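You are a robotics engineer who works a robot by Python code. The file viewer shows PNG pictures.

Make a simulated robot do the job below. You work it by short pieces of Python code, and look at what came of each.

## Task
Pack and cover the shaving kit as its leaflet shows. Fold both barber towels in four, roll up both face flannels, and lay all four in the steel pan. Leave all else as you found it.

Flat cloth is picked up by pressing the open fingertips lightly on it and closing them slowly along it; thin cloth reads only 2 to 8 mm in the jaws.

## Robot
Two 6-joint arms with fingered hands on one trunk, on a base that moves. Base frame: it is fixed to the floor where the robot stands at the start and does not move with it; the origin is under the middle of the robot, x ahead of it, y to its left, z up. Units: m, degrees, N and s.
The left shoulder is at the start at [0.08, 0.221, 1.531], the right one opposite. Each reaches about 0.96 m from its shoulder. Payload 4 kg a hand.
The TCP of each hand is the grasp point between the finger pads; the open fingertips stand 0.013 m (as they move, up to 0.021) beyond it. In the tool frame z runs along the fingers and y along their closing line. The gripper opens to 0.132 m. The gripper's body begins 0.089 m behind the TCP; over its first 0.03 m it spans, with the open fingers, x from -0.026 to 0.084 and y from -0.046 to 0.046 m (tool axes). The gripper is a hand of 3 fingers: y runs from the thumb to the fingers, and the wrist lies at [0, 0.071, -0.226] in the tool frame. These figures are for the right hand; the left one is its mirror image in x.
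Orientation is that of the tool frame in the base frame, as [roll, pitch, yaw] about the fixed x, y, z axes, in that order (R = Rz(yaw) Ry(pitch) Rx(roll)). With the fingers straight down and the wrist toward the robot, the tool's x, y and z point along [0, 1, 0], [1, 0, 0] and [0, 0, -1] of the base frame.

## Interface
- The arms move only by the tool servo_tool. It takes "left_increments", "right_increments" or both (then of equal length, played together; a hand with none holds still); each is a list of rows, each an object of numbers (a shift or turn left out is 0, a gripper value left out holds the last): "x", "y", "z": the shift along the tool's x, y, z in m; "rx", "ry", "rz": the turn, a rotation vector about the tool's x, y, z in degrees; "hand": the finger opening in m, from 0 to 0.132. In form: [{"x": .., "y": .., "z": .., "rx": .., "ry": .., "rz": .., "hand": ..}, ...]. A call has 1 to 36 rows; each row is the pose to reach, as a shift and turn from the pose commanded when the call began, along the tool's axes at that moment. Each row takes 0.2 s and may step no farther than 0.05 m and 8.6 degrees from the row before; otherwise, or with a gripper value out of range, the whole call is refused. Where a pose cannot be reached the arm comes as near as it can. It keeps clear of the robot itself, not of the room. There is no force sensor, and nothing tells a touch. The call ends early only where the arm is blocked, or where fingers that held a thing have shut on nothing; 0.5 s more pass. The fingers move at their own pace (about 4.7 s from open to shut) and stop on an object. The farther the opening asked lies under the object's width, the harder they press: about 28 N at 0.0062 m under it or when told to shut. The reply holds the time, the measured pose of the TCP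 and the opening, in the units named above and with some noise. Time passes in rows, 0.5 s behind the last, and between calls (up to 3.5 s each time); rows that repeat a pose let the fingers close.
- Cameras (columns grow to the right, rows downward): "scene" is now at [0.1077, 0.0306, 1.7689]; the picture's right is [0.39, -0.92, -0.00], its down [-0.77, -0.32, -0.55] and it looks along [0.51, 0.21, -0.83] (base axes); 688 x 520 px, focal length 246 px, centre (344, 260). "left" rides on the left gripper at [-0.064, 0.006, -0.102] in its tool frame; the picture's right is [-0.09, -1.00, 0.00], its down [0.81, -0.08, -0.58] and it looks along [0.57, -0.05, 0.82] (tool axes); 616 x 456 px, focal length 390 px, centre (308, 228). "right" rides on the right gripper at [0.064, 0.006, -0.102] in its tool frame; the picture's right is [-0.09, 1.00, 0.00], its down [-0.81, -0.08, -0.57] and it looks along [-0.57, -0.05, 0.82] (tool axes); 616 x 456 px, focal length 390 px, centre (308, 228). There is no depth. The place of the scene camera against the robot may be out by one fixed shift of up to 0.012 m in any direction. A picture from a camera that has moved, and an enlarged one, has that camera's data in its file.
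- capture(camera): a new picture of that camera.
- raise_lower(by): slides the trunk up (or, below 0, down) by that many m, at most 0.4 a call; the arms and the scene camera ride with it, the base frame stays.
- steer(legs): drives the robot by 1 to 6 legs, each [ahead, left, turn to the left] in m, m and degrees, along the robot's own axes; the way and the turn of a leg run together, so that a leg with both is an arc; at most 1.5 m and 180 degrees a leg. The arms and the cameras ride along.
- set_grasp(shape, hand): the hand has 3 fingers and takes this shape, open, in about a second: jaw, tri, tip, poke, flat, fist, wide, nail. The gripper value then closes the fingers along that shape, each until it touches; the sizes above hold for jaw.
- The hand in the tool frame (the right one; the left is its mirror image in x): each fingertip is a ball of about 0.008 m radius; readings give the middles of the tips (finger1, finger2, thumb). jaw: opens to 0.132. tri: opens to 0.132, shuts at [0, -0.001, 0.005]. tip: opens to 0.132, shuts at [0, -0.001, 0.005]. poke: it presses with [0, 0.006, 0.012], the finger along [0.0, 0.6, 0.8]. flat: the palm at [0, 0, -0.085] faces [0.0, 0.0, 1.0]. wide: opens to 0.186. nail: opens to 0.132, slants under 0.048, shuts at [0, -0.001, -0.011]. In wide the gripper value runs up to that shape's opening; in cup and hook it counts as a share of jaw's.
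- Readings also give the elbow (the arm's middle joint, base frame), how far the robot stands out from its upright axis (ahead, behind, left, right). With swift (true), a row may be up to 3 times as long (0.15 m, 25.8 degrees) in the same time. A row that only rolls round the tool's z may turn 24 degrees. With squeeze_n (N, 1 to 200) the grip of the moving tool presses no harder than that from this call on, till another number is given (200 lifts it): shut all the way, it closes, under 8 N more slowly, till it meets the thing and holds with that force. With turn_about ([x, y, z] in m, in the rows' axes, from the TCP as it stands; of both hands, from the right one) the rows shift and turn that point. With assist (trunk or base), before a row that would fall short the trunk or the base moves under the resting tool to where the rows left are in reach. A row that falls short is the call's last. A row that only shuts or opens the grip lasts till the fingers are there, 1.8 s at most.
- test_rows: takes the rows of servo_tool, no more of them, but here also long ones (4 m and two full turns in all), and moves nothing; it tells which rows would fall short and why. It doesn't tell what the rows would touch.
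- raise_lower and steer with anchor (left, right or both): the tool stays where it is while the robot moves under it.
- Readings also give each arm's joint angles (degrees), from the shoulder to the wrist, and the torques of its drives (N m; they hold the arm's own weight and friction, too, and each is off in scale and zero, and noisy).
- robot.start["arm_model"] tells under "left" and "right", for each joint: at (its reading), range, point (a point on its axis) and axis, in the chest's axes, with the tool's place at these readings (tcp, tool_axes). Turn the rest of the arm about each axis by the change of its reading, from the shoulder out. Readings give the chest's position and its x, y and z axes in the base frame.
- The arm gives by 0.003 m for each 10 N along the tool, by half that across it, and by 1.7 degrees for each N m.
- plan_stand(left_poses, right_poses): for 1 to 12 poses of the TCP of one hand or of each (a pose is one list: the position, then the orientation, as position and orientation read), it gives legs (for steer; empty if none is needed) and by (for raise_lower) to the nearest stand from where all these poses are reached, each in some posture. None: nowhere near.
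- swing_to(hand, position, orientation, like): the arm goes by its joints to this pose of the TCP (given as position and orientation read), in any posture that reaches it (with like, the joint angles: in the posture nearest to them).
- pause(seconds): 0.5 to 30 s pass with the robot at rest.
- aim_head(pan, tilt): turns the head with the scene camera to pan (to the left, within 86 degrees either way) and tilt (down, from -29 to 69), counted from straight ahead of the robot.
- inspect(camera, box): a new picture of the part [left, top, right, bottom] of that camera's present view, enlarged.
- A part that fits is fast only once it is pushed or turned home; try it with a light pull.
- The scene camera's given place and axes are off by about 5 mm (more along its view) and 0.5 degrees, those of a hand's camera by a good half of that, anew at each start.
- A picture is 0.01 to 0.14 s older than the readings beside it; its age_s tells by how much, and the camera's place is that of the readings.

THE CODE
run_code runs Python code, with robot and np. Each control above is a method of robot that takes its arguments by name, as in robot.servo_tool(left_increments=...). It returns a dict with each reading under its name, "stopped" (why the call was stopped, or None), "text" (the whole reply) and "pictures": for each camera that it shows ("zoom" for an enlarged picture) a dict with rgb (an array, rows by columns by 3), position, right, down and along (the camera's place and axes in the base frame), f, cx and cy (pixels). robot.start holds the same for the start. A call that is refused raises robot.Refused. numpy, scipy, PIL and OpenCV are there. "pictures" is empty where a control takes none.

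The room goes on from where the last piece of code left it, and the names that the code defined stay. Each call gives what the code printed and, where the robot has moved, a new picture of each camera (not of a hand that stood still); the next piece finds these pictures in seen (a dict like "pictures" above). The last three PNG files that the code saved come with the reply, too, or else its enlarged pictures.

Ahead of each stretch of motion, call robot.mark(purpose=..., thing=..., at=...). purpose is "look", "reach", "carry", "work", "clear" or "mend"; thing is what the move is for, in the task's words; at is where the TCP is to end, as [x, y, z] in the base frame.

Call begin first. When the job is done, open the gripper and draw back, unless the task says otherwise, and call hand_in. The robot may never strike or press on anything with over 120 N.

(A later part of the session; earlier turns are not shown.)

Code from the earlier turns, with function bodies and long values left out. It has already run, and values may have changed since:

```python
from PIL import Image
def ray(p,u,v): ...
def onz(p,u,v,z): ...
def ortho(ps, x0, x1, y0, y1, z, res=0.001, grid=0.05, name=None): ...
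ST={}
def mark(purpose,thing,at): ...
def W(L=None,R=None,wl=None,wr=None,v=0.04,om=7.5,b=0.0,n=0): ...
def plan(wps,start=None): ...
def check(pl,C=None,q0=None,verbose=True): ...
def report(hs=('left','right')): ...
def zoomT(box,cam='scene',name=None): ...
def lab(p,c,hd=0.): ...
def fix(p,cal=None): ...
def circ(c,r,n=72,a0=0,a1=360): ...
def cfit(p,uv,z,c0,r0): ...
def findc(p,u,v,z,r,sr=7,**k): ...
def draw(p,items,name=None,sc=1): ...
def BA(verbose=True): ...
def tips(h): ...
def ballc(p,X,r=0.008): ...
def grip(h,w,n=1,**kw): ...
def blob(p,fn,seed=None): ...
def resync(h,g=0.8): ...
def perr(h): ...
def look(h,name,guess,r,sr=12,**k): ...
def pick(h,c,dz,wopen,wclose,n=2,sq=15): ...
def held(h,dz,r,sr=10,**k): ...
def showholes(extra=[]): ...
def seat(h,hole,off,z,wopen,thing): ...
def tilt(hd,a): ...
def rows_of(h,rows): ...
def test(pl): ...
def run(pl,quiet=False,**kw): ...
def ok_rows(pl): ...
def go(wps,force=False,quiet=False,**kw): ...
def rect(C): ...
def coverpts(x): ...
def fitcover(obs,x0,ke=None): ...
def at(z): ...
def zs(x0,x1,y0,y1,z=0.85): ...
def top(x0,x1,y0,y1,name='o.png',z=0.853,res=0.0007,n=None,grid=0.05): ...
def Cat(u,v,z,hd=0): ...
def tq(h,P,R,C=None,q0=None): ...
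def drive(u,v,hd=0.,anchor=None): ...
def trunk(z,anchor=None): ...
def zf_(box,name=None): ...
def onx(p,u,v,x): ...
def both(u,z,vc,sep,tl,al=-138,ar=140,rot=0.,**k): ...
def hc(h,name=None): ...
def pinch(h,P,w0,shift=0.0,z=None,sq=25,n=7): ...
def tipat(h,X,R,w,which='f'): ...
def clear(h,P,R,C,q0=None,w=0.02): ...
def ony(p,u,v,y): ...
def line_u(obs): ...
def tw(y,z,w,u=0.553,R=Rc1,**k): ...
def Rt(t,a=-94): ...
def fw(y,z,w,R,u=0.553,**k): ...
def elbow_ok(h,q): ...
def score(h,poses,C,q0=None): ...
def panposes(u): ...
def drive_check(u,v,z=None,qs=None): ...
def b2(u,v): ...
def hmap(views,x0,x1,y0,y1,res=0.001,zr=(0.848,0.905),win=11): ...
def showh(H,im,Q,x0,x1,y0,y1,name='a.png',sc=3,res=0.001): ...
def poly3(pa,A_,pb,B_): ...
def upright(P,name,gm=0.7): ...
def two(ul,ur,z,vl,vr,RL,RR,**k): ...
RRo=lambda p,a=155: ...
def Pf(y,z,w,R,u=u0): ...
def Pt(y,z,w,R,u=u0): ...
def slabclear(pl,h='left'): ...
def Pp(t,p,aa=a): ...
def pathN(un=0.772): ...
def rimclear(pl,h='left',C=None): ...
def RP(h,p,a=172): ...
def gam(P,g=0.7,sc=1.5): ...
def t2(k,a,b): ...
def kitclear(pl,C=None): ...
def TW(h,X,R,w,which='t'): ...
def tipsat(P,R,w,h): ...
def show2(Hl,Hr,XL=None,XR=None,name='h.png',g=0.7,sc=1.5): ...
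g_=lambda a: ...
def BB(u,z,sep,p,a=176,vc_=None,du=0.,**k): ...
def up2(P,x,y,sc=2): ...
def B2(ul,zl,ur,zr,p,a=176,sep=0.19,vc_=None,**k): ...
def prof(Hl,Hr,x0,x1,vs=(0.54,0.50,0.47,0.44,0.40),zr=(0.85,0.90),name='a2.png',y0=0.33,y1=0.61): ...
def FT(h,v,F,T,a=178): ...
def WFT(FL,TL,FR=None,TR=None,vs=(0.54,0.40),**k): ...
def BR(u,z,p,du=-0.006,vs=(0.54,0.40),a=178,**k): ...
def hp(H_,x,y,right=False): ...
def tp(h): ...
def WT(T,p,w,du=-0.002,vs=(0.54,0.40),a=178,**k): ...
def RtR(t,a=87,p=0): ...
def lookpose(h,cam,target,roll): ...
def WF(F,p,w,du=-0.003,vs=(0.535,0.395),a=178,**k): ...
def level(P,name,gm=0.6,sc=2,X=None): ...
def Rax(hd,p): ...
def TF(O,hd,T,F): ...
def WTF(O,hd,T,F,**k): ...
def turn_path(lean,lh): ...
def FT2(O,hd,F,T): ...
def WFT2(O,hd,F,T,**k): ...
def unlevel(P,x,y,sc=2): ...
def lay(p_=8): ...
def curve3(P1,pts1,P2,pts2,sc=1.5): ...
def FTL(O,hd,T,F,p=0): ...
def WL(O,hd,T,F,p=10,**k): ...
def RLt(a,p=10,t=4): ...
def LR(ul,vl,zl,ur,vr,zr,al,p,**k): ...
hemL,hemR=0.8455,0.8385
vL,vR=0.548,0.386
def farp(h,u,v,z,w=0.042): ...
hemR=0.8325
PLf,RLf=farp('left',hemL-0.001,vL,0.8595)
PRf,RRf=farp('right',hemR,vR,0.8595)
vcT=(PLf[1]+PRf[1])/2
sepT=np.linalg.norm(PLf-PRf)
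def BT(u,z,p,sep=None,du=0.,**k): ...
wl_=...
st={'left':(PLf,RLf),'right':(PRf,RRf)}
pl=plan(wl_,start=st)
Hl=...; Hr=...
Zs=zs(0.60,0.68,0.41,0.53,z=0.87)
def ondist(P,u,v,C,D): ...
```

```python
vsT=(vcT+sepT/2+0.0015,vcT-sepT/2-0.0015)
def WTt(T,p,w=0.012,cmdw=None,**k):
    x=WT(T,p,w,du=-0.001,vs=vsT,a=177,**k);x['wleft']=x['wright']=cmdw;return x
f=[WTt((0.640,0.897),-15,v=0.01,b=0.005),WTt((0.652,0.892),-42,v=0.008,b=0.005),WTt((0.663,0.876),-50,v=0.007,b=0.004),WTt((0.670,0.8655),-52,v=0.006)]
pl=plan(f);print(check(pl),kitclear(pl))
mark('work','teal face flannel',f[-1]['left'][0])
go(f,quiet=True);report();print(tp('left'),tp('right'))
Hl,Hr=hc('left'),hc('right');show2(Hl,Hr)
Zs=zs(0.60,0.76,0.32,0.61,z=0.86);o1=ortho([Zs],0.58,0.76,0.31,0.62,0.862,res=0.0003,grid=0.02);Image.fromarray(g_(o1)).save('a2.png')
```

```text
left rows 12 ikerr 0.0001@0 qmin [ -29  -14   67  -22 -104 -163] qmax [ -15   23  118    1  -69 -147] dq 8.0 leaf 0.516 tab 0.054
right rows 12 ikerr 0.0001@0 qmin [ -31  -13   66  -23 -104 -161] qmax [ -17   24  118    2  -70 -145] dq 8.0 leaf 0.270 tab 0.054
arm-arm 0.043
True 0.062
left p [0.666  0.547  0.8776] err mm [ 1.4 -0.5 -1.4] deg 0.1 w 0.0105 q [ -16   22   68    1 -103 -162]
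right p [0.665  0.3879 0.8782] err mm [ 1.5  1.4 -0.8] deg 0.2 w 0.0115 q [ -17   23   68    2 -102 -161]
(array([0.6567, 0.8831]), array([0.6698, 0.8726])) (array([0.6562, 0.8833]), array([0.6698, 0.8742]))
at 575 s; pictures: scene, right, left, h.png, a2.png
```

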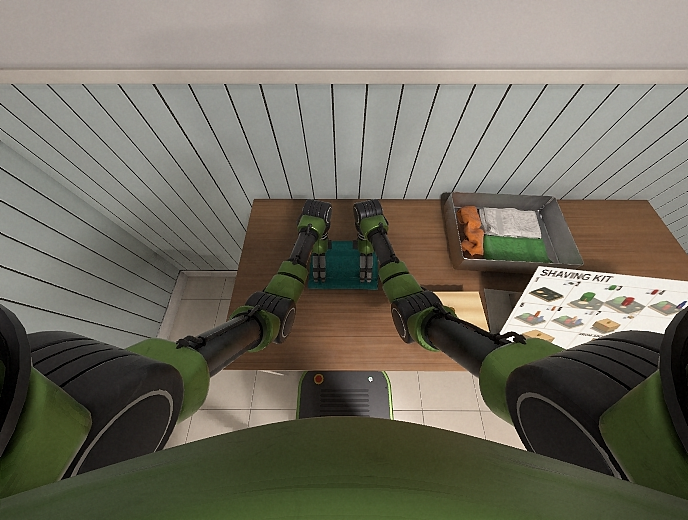

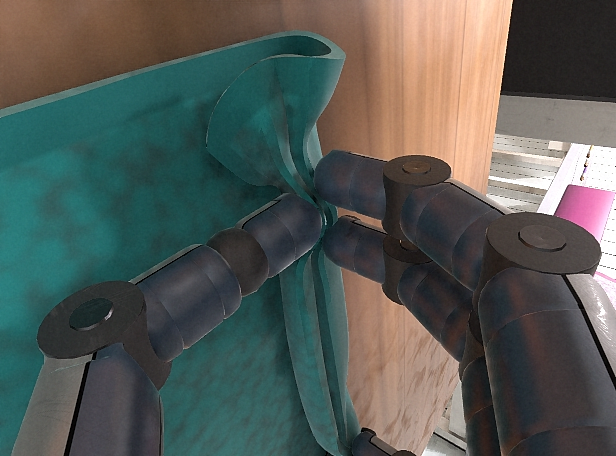

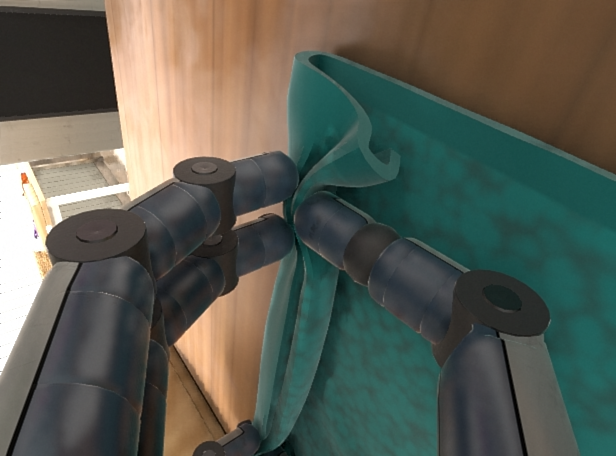

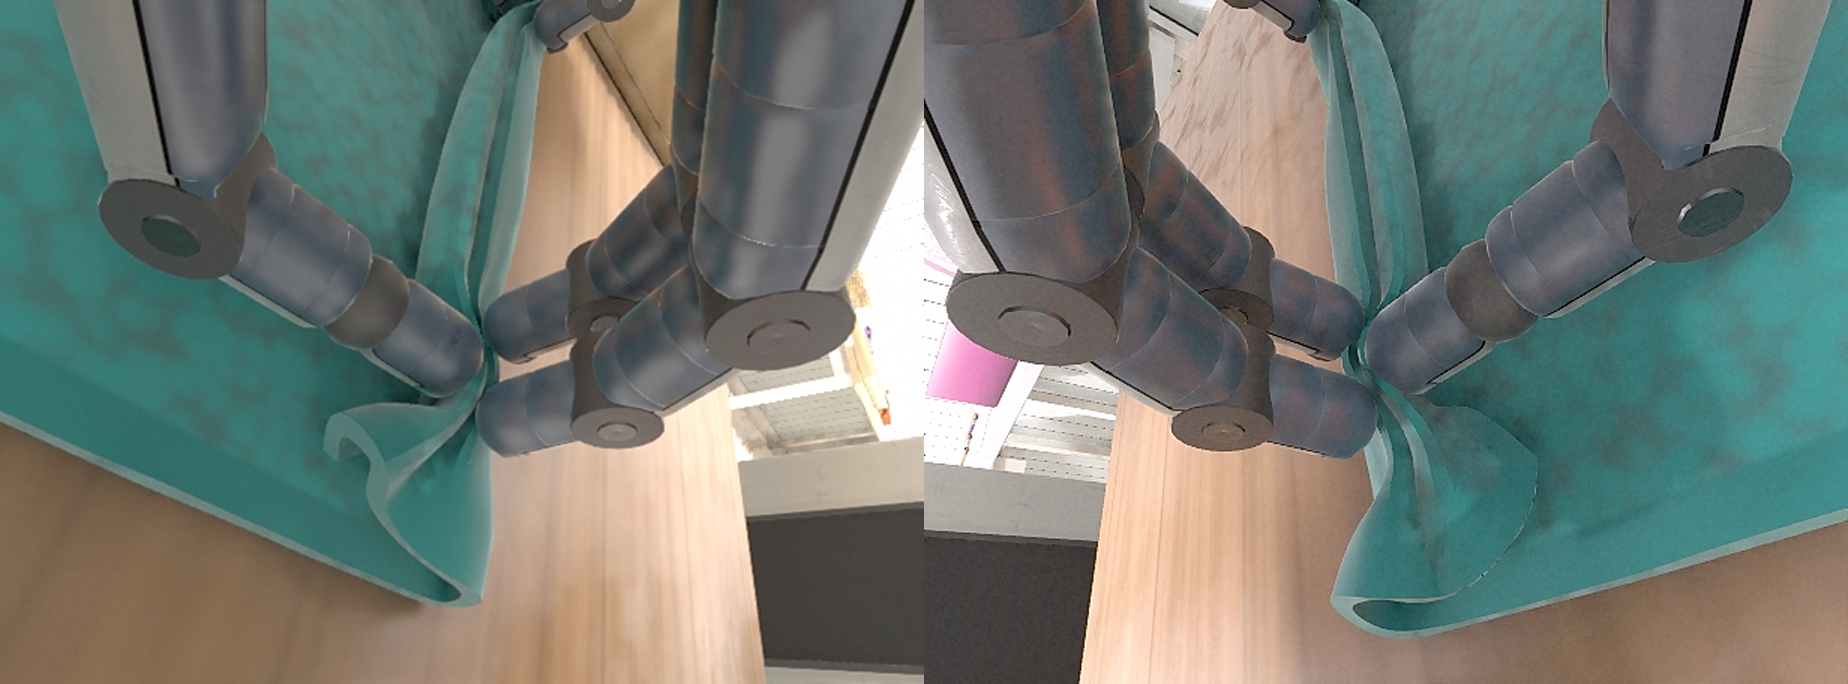

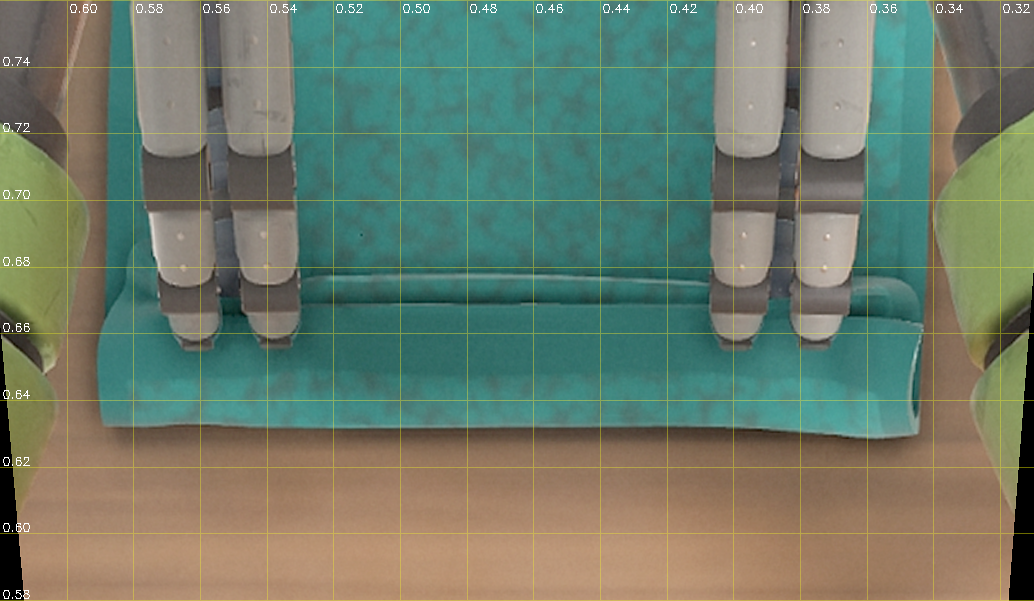

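```python
def FTt(F,T,du=-0.001,vs=None,**k):
    vs=vs or vsT
    l,wl,_=FT('left',vs[0],F,T,a=177);r,wr,_=FT('right',vs[1],(F[0]+du,F[1]),(T[0]+du,T[1]),a=177)
    return W(L=l,R=r,wl=wl,wr=wr,**k)
rel=[FTt((0.658,0.885),(0.682,0.8655),n=3,b=0.003),FTt((0.666,0.878),(0.700,0.8655),n=3,b=0.003),FTt((0.676,0.876),(0.716,0.868),n=3)]
print([(round(x['wleft'],4)) for x in rel])
go(rel);print(tp('left'),tp('right'))
Hl,Hr=hc('left'),hc('right');show2(Hl,Hr)
Zs=zs(0.60,0.76,0.32,0.61,z=0.86);o1=ortho([Zs],0.58,0.76,0.31,0.62,0.862,res=0.0003,grid=0.02);Image.fromarray(g_(o1)).save('a2.png')
```

```text
[np.float64(0.0149), np.float64(0.0202), np.float64(0.0248)]
left rows 9 ikerr 0.0000@5 qmin [ -20    4   72  -11 -101 -162] qmax [ -16   21   99    0  -78 -158] dq 6.0 leaf 0.523 tab 0.059
right rows 9 ikerr 0.0000@5 qmin [ -21    5   71  -12 -101 -161] qmax [ -17   21   99    1  -79 -156] dq 6.0 leaf 0.269 tab 0.059
arm-arm 0.044
left p [0.6984 0.5481 0.8763] err mm [ 1.4 -0.1 -0.1] deg 0.2 w 0.0245 q [ -20    4  100  -11  -78 -158]
right p [0.6964 0.3868 0.8759] err mm [ 0.5  1.  -0.5] deg 0.3 w 0.024 q [ -22    4   99  -12  -79 -156]
(array([0.6775, 0.8752]), array([0.7185, 0.8671])) (array([0.6756, 0.8757]), array([0.7164, 0.8676]))
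at 581 s; pictures: scene, right, left, h.png, a2.png
```

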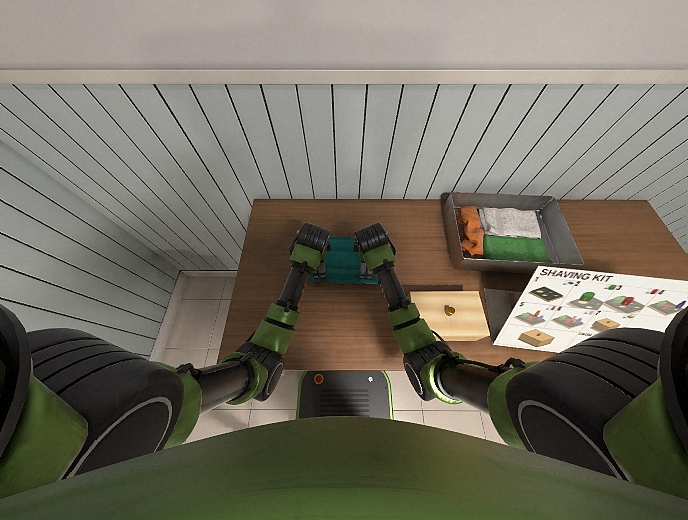

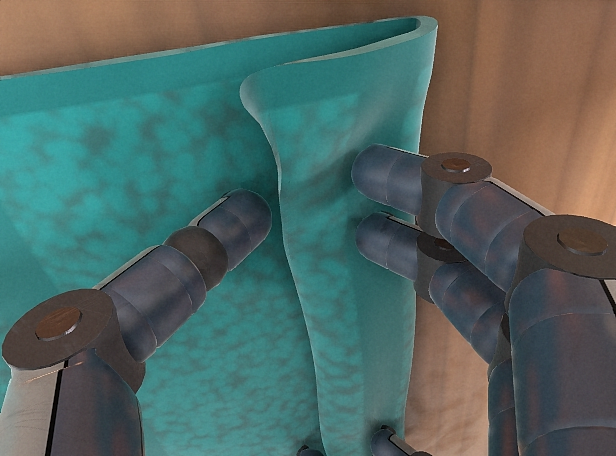

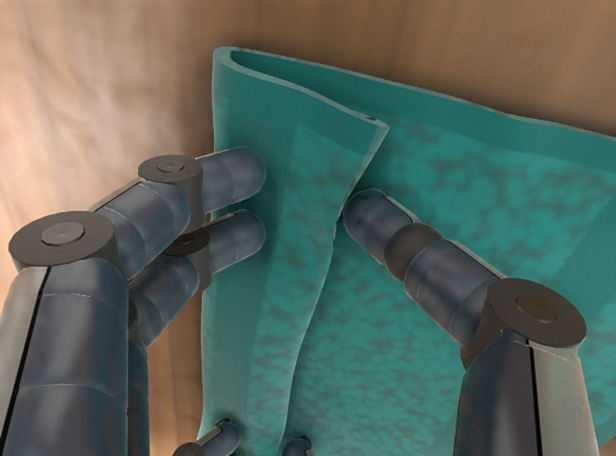

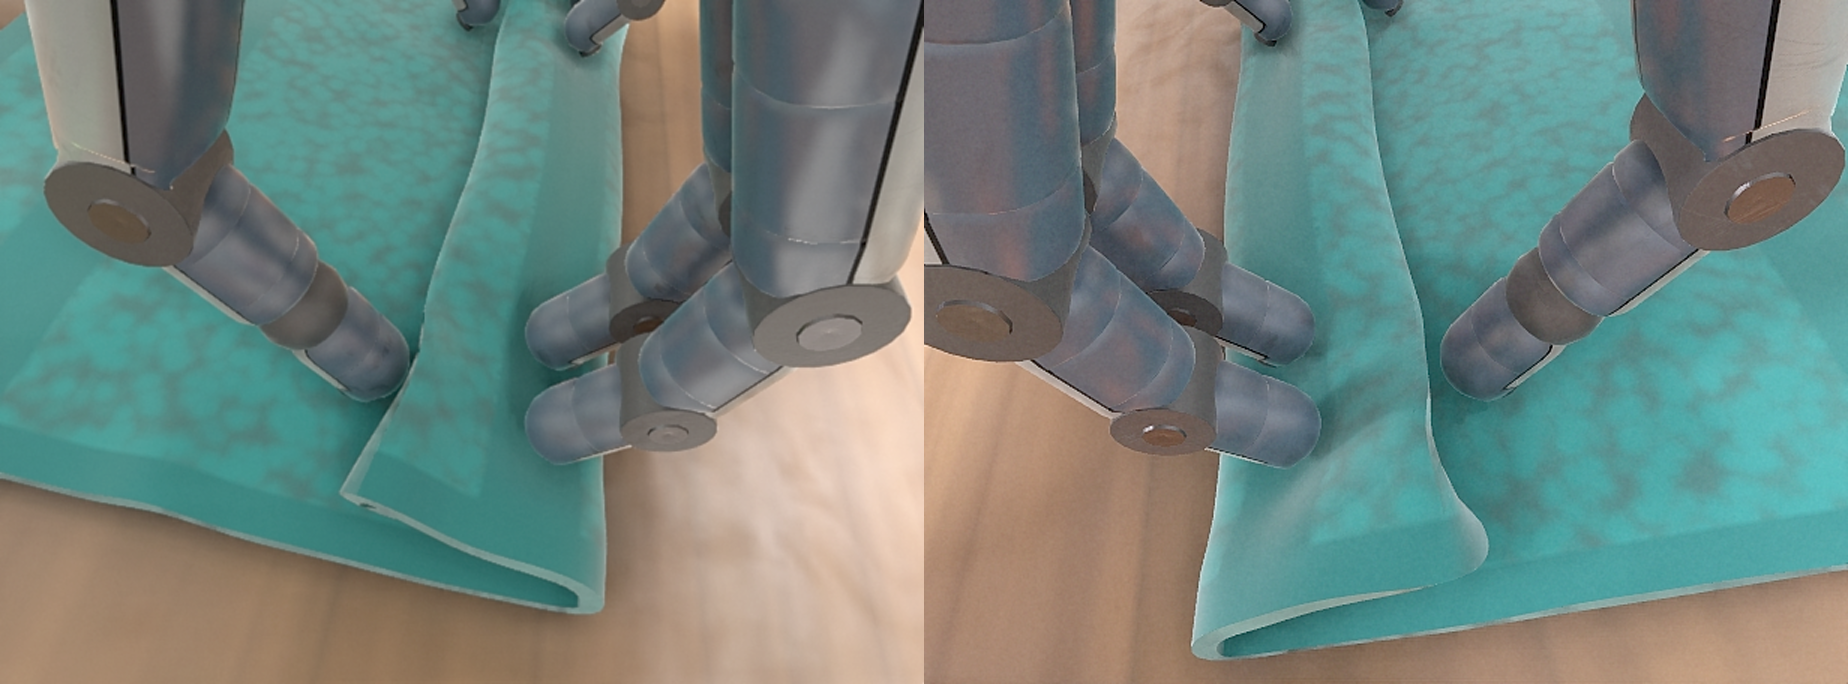

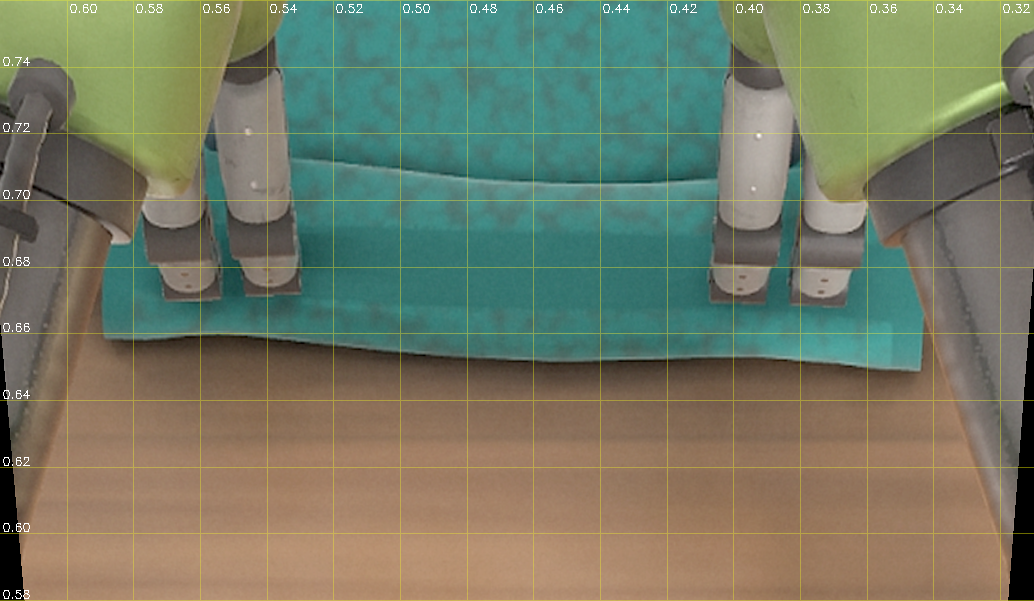

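```python
o1=ortho([Hl],0.62,0.76,0.46,0.62,0.862,res=0.0003,grid=0.02);o2=ortho([Hr],0.62,0.76,0.32,0.48,0.862,res=0.0003,grid=0.02)
Image.fromarray(np.hstack([g_(o1),g_(o2)])).save('a1.png')
top(0.60,0.90,0.30,0.64,res=0.0005)
Z1=fix(lab(zoomT([200,20,420,183],'left'),'left'));Z2=fix(lab(zoomT([225,0,445,163],'right'),'right'));Image.fromarray(np.hstack([g_(Z1['rgb'])[::-1,::-1],g_(Z2['rgb'])[::-1,::-1]])).save('a2.png')
```

```text
at 581 s; pictures: a1.png, o.png, a2.png
```

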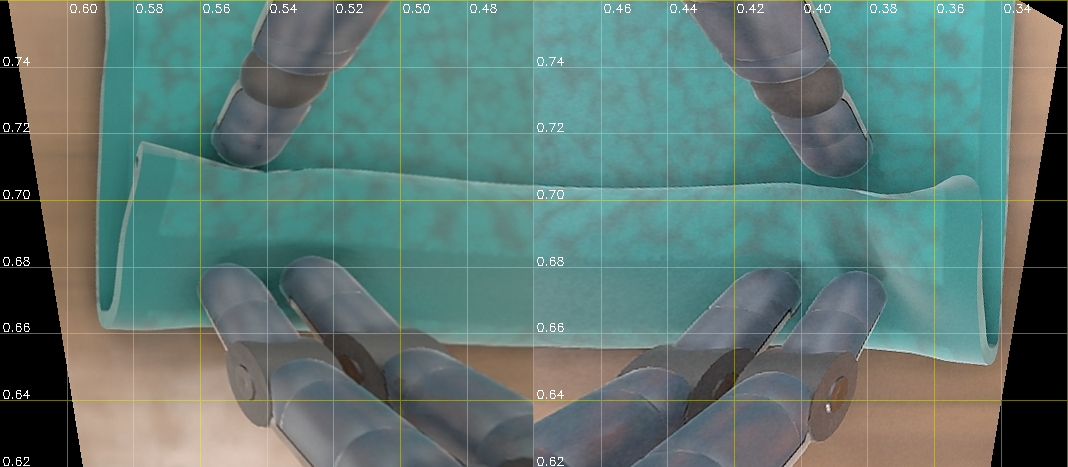

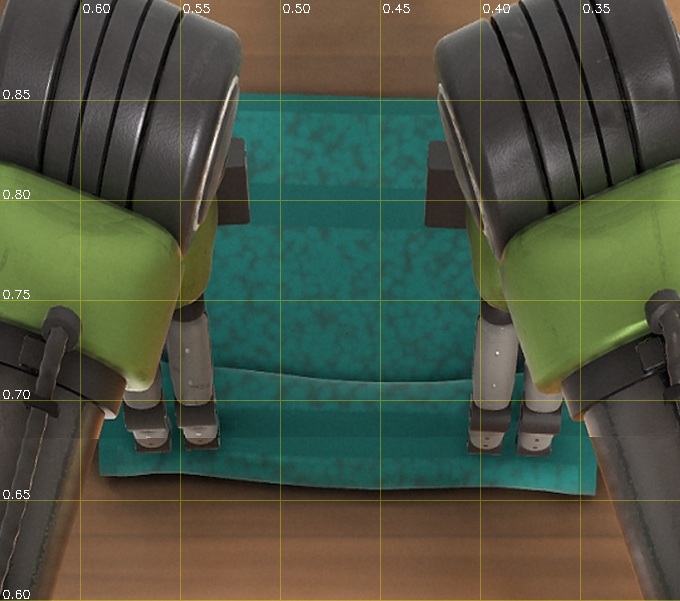

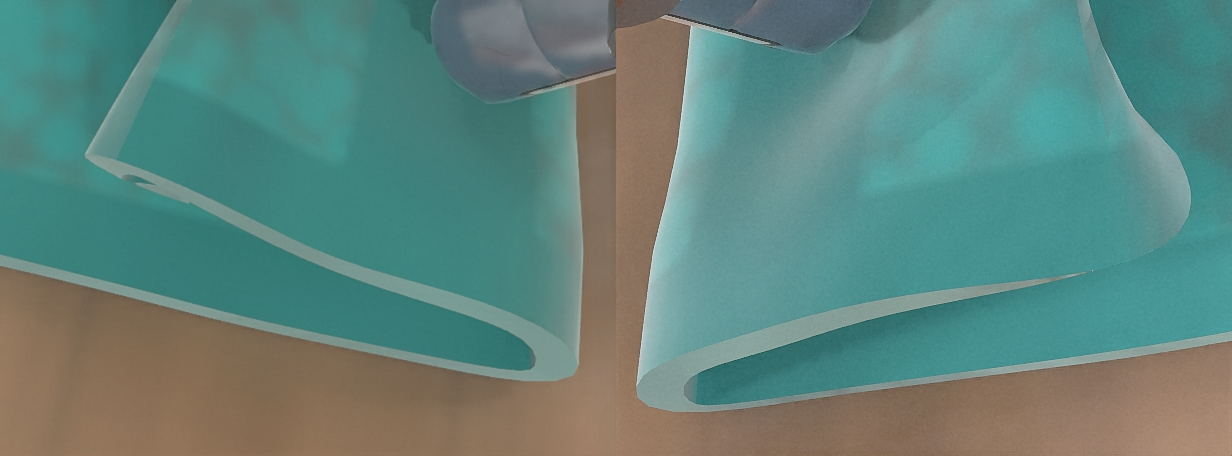

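```python
vs2=(0.541,0.393)
def G(F,T,**k): return FTt(F,T,du=-0.005,vs=vs2,**k)
w1=[G((0.668,0.886),(0.712,0.884),v=0.008,b=0.004),G((0.650,0.880),(0.699,0.884),v=0.008,b=0.004),G((0.648,0.866),(0.697,0.875),v=0.008),G((0.649,0.8594),(0.697,0.8665),v=0.005)]
w2=[G((0.668,0.8602),(0.694,0.8662),n=6),W(wl=0.0,wr=0.0,n=3)]
pl=plan(w1+w2);print(check(pl),kitclear(pl))
mark('reach','teal face flannel',w1[-1]['left'][0])
go(w1,quiet=True);report();print(tp('left'),tp('right'))
Hl,Hr=hc('left'),hc('right');show2(Hl,Hr,name='a1.png')
go(w2,quiet=True,squeeze_n=25);report();print(tp('left'),tp('right'))
Hl,Hr=hc('left'),hc('right');show2(Hl,Hr)
top(0.60,0.90,0.30,0.64,res=0.0005)
```

```text
left rows 17 ikerr 0.0001@7 qmin [ -28  -11  102  -28  -76 -156] qmax [ -21    2  111  -13  -55 -142] dq 5.0 leaf 0.507 tab 0.085
right rows 17 ikerr 0.0001@7 qmin [ -30  -11  102  -30  -77 -154] qmax [ -23    2  111  -14  -56 -139] dq 5.0 leaf 0.280 tab 0.085
arm-arm 0.031
True 0.062
left p [0.6733 0.5403 0.869 ] err mm [ 0.9 -0.7  1.6] deg 0.1 w 0.0325 q [ -27  -10  110  -25  -59 -144]
right p [0.668  0.394  0.8691] err mm [0.6 1.  1.7] deg 0.1 w 0.0323 q [ -30  -10  110  -27  -60 -142]
(array([0.6515, 0.8612]), array([0.7   , 0.8684])) (array([0.6446, 0.8614]), array([0.6943, 0.8684]))
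left p [0.6809 0.5403 0.8679] err mm [ 0.8 -0.7  0.3] deg 0.1 w 0.0125 q [ -28  -11  109  -28  -55 -142]
right p [0.6752 0.3943 0.8679] err mm [0.  1.3 0.3] deg 0.3 w 0.0112 q [ -30  -11  109  -30  -57 -139]
(array([0.6722, 0.8623]), array([0.6894, 0.8685])) (array([0.6664, 0.8621]), array([0.6827, 0.8679]))
at 586 s; pictures: scene, right, left, a1.png, h.png, o.png
```

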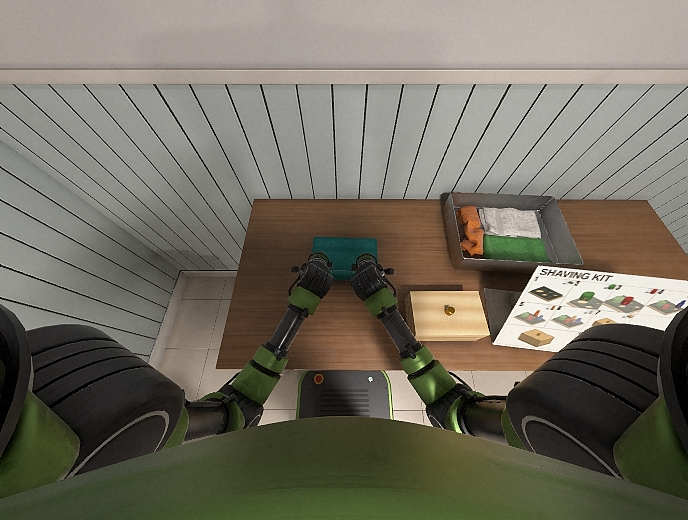

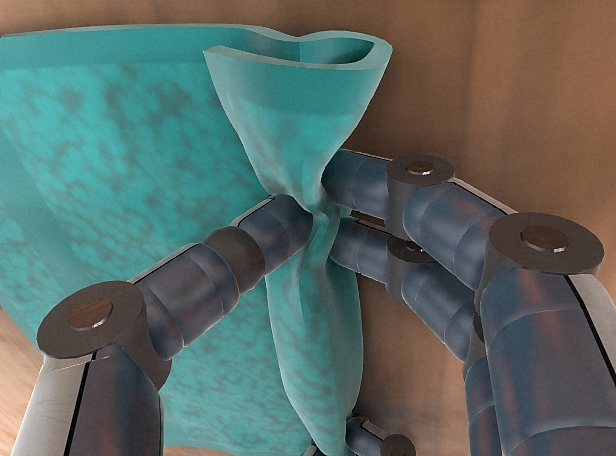

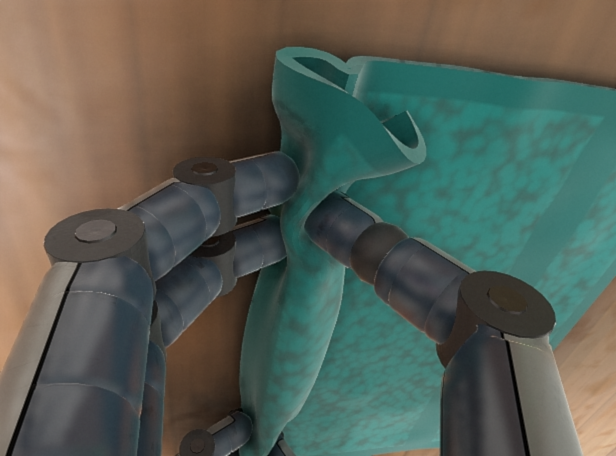

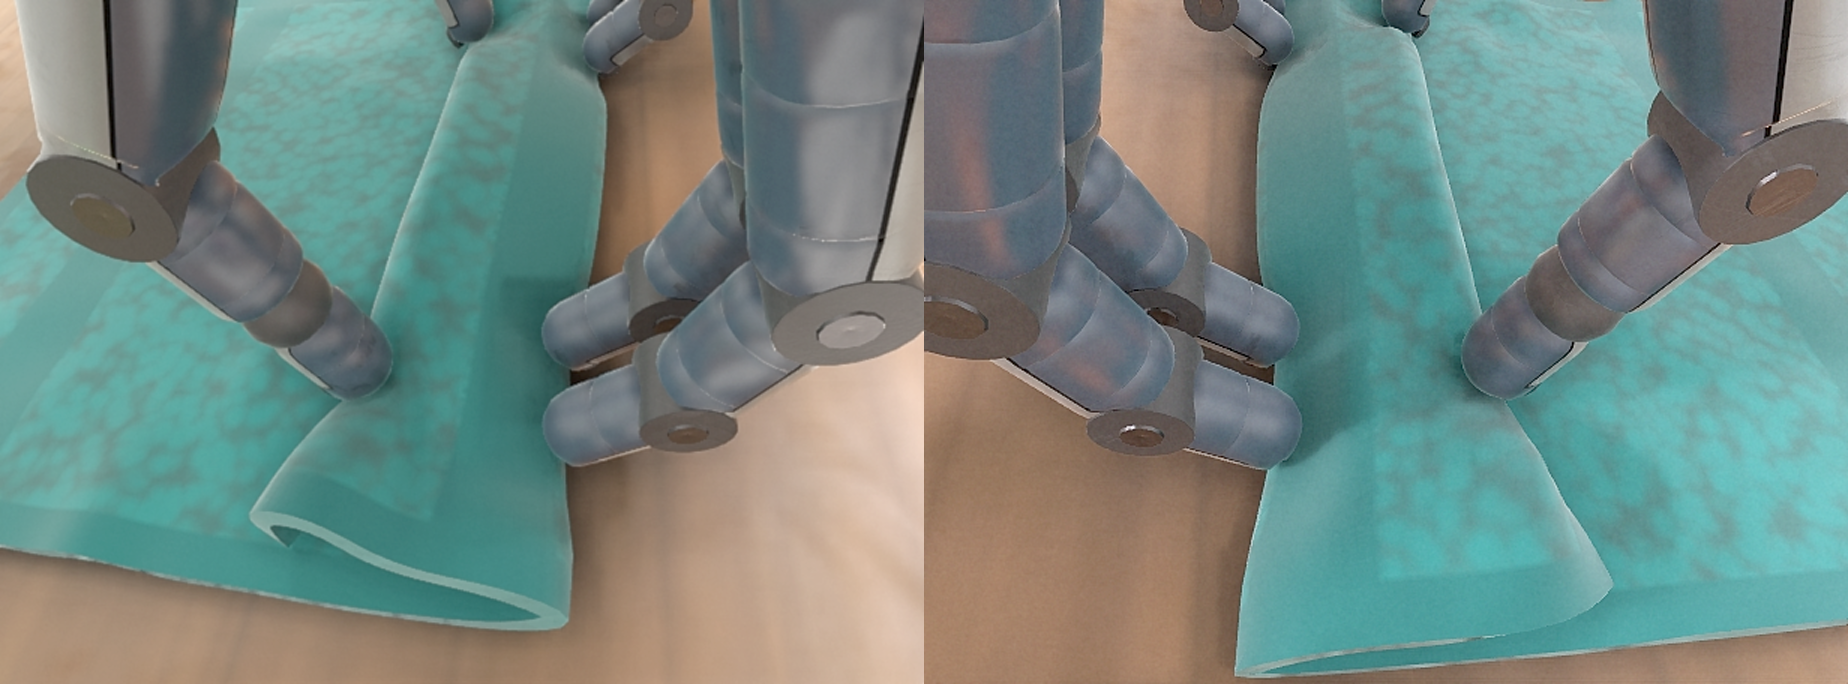

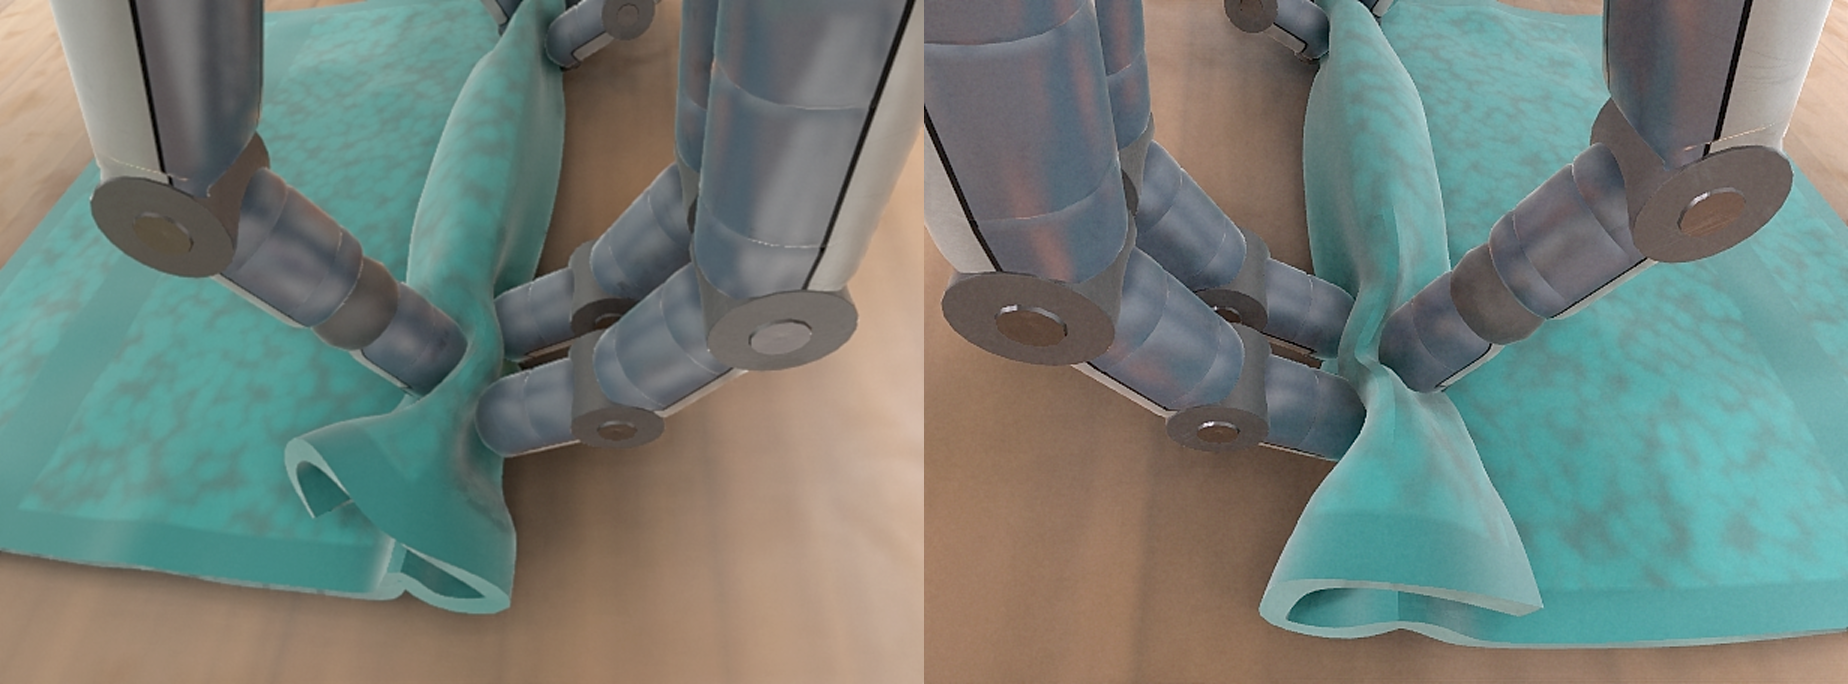

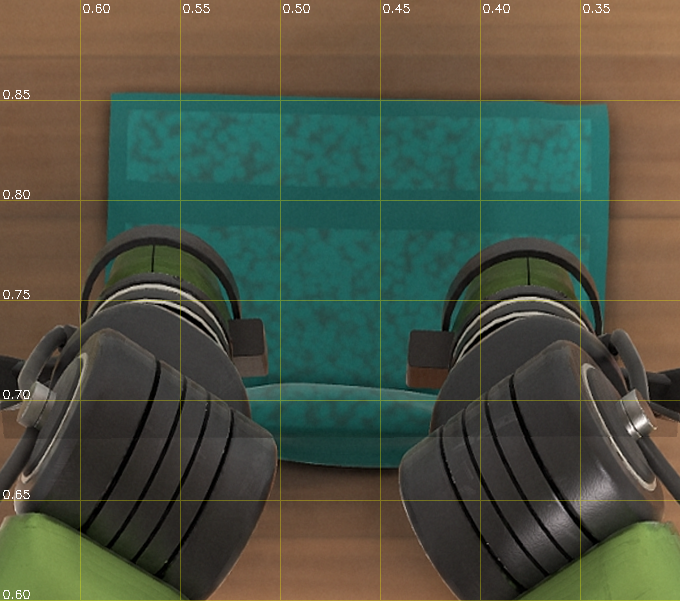

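```python
def WTg(T,p,du=-0.005,w=0.004,vs=None,**k):
    x=WT(T,p,w,du=du,vs=vs or vs2,a=177,**k);x['wleft']=x['wright']=None;return x
vs2b=(0.5415,0.3925)
f=[WTg((0.697,0.893),-8,vs=vs2b,v=0.011,b=0.006),WTg((0.712,0.899),-38,vs=vs2b,v=0.009,b=0.005),WTg((0.731,0.888),-50,vs=vs2b,v=0.008,b=0.005),WTg((0.741,0.872),-52,vs=vs2b,v=0.007)]
pl=plan(f);print(check(pl))
mark('work','teal face flannel',f[-1]['left'][0])
go(f,quiet=True);report();print(tp('left'),tp('right'))
Hl,Hr=hc('left'),hc('right');show2(Hl,Hr)
Zs=zs(0.66,0.86,0.32,0.61,z=0.86);o1=ortho([Zs],0.66,0.87,0.31,0.62,0.862,res=0.0003,grid=0.02);Image.fromarray(g_(o1)).save('a2.png')
```

```text
left rows 13 ikerr 0.0001@0 qmin [ -26   -7   40  -22  -99 -164] qmax [ -14   40  109    1  -63 -148] dq 9.0 leaf 0.509 tab 0.057
right rows 13 ikerr 0.0001@0 qmin [ -28   -7   41  -24  -99 -163] qmax [ -15   39  109    1  -64 -146] dq 9.0 leaf 0.273 tab 0.057
arm-arm 0.031
True
left p [0.7387 0.5413 0.8818] err mm [ 0.7  0.3 -0.5] deg 0.2 w 0.0105 q [ -14   38   44    1  -93 -164]
right p [0.7338 0.394  0.8816] err mm [ 0.7  1.  -0.7] deg 0.2 w 0.0105 q [ -15   37   45    1  -94 -162]
(array([0.7284, 0.8872]), array([0.7428, 0.8792])) (array([0.7231, 0.8877]), array([0.7375, 0.8782]))
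at 590 s; pictures: scene, right, left, h.png, a2.png
```

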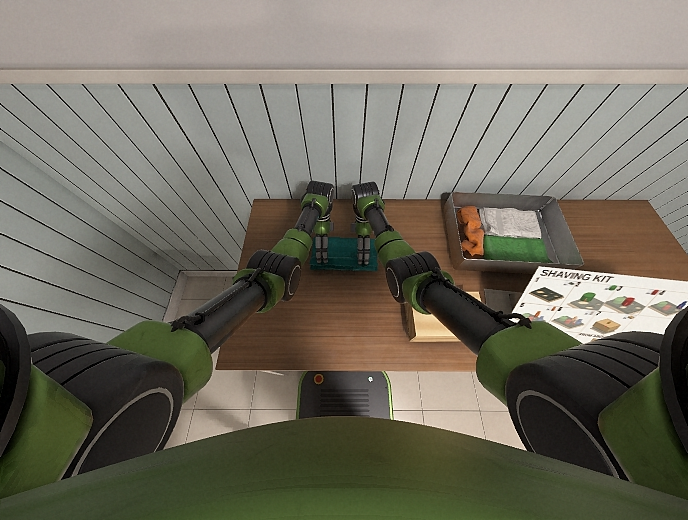

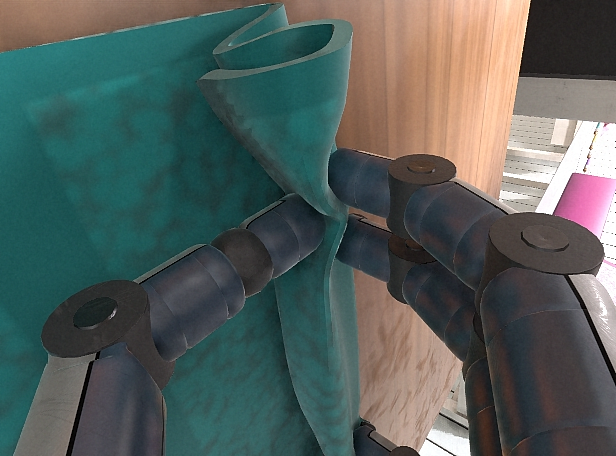

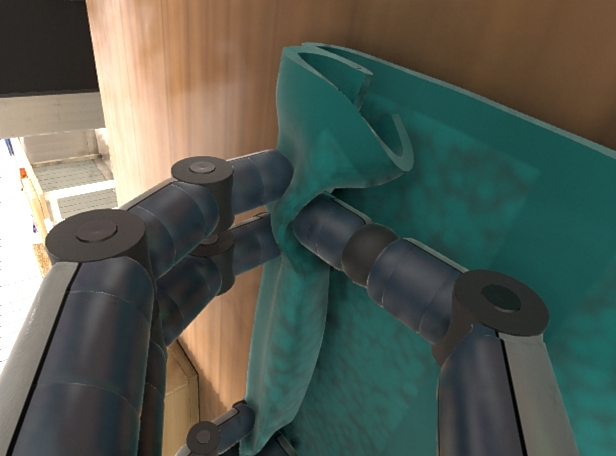

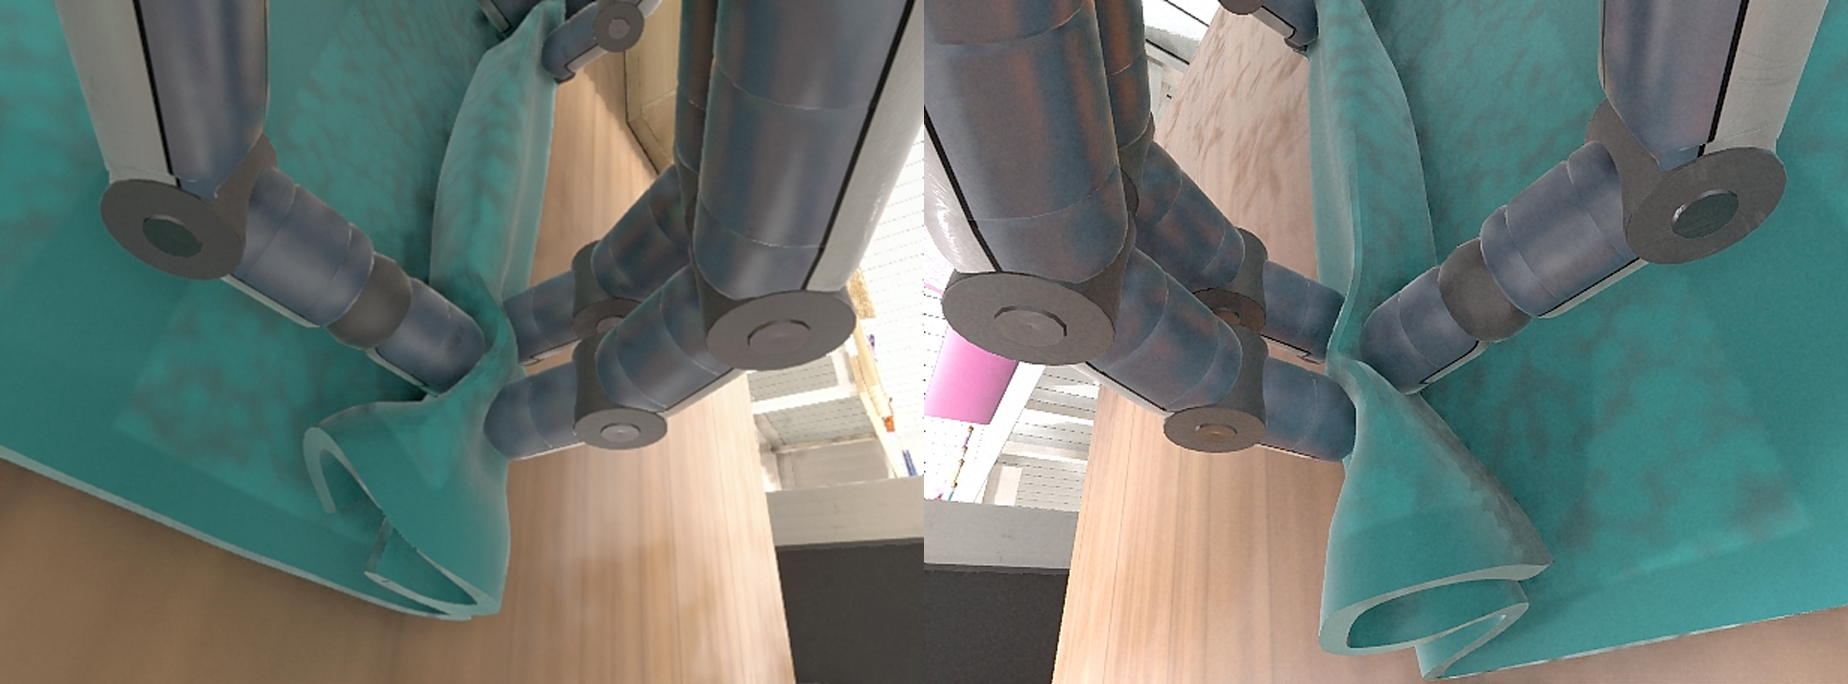

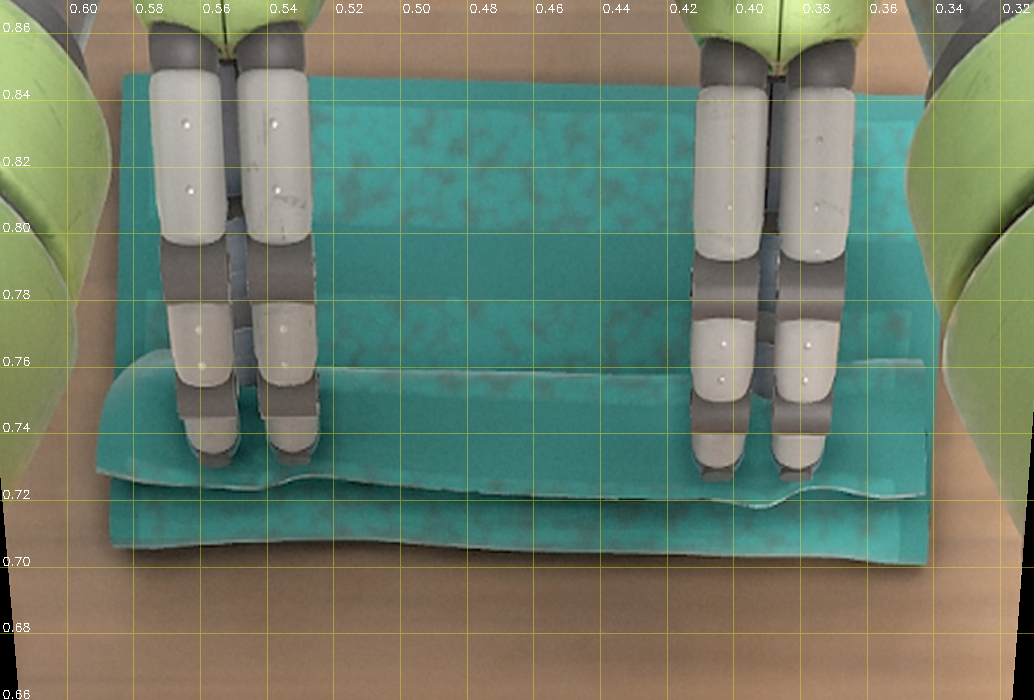

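```python
f=[WTg((0.725,0.888),-42,vs=vs2b,v=0.009,b=0.005),WTg((0.702,0.888),-14,vs=vs2b,v=0.009,b=0.005),WTg((0.684,0.869),12,vs=vs2b,v=0.008)]
o_=[G((0.650,0.8605),(0.690,0.8668),n=4),G((0.634,0.8603),(0.690,0.8668),n=3),G((0.622,0.8603),(0.690,0.8672),n=2)]
pl=plan(f+o_);print(check(pl),kitclear(pl))
mark('mend','teal face flannel',o_[-1]['left'][0])
go(f+o_,quiet=True);report();print(tp('left'),tp('right'))
Hl,Hr=hc('left'),hc('right');show2(Hl,Hr)
o1=ortho([Hl],0.60,0.76,0.46,0.62,0.862,res=0.0003,grid=0.02);o2=ortho([Hr],0.60,0.76,0.32,0.48,0.862,res=0.0003,grid=0.02)
Image.fromarray(np.hstack([g_(o1),g_(o2)])).save('a1.png')
top(0.60,0.90,0.30,0.64,res=0.0005)
```

```text
left rows 20 ikerr 0.0001@11 qmin [ -29  -13   54  -30  -97 -163] qmax [ -15   33  111    0  -54 -140] dq 9.0 leaf 0.507 tab 0.068
right rows 20 ikerr 0.0001@11 qmin [ -31  -12   54  -32  -97 -162] qmax [ -16   33  111    0  -56 -137] dq 9.0 leaf 0.272 tab 0.068
arm-arm 0.031
True 0.057
left p [0.6564 0.5416 0.8681] err mm [ 0.8  0.6 -0.1] deg 0.3 w 0.0565 q [ -28  -12  112  -24  -61 -145]
right p [0.6514 0.3938 0.8688] err mm [0.8 0.8 0.6] deg 0.1 w 0.0558 q [ -31  -11  111  -26  -63 -142]
(array([0.6229, 0.86  ]), array([0.6962, 0.8681])) (array([0.6174, 0.861 ]), array([0.6901, 0.868 ]))
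at 595 s; pictures: scene, right, left, h.png, a1.png, o.png
```

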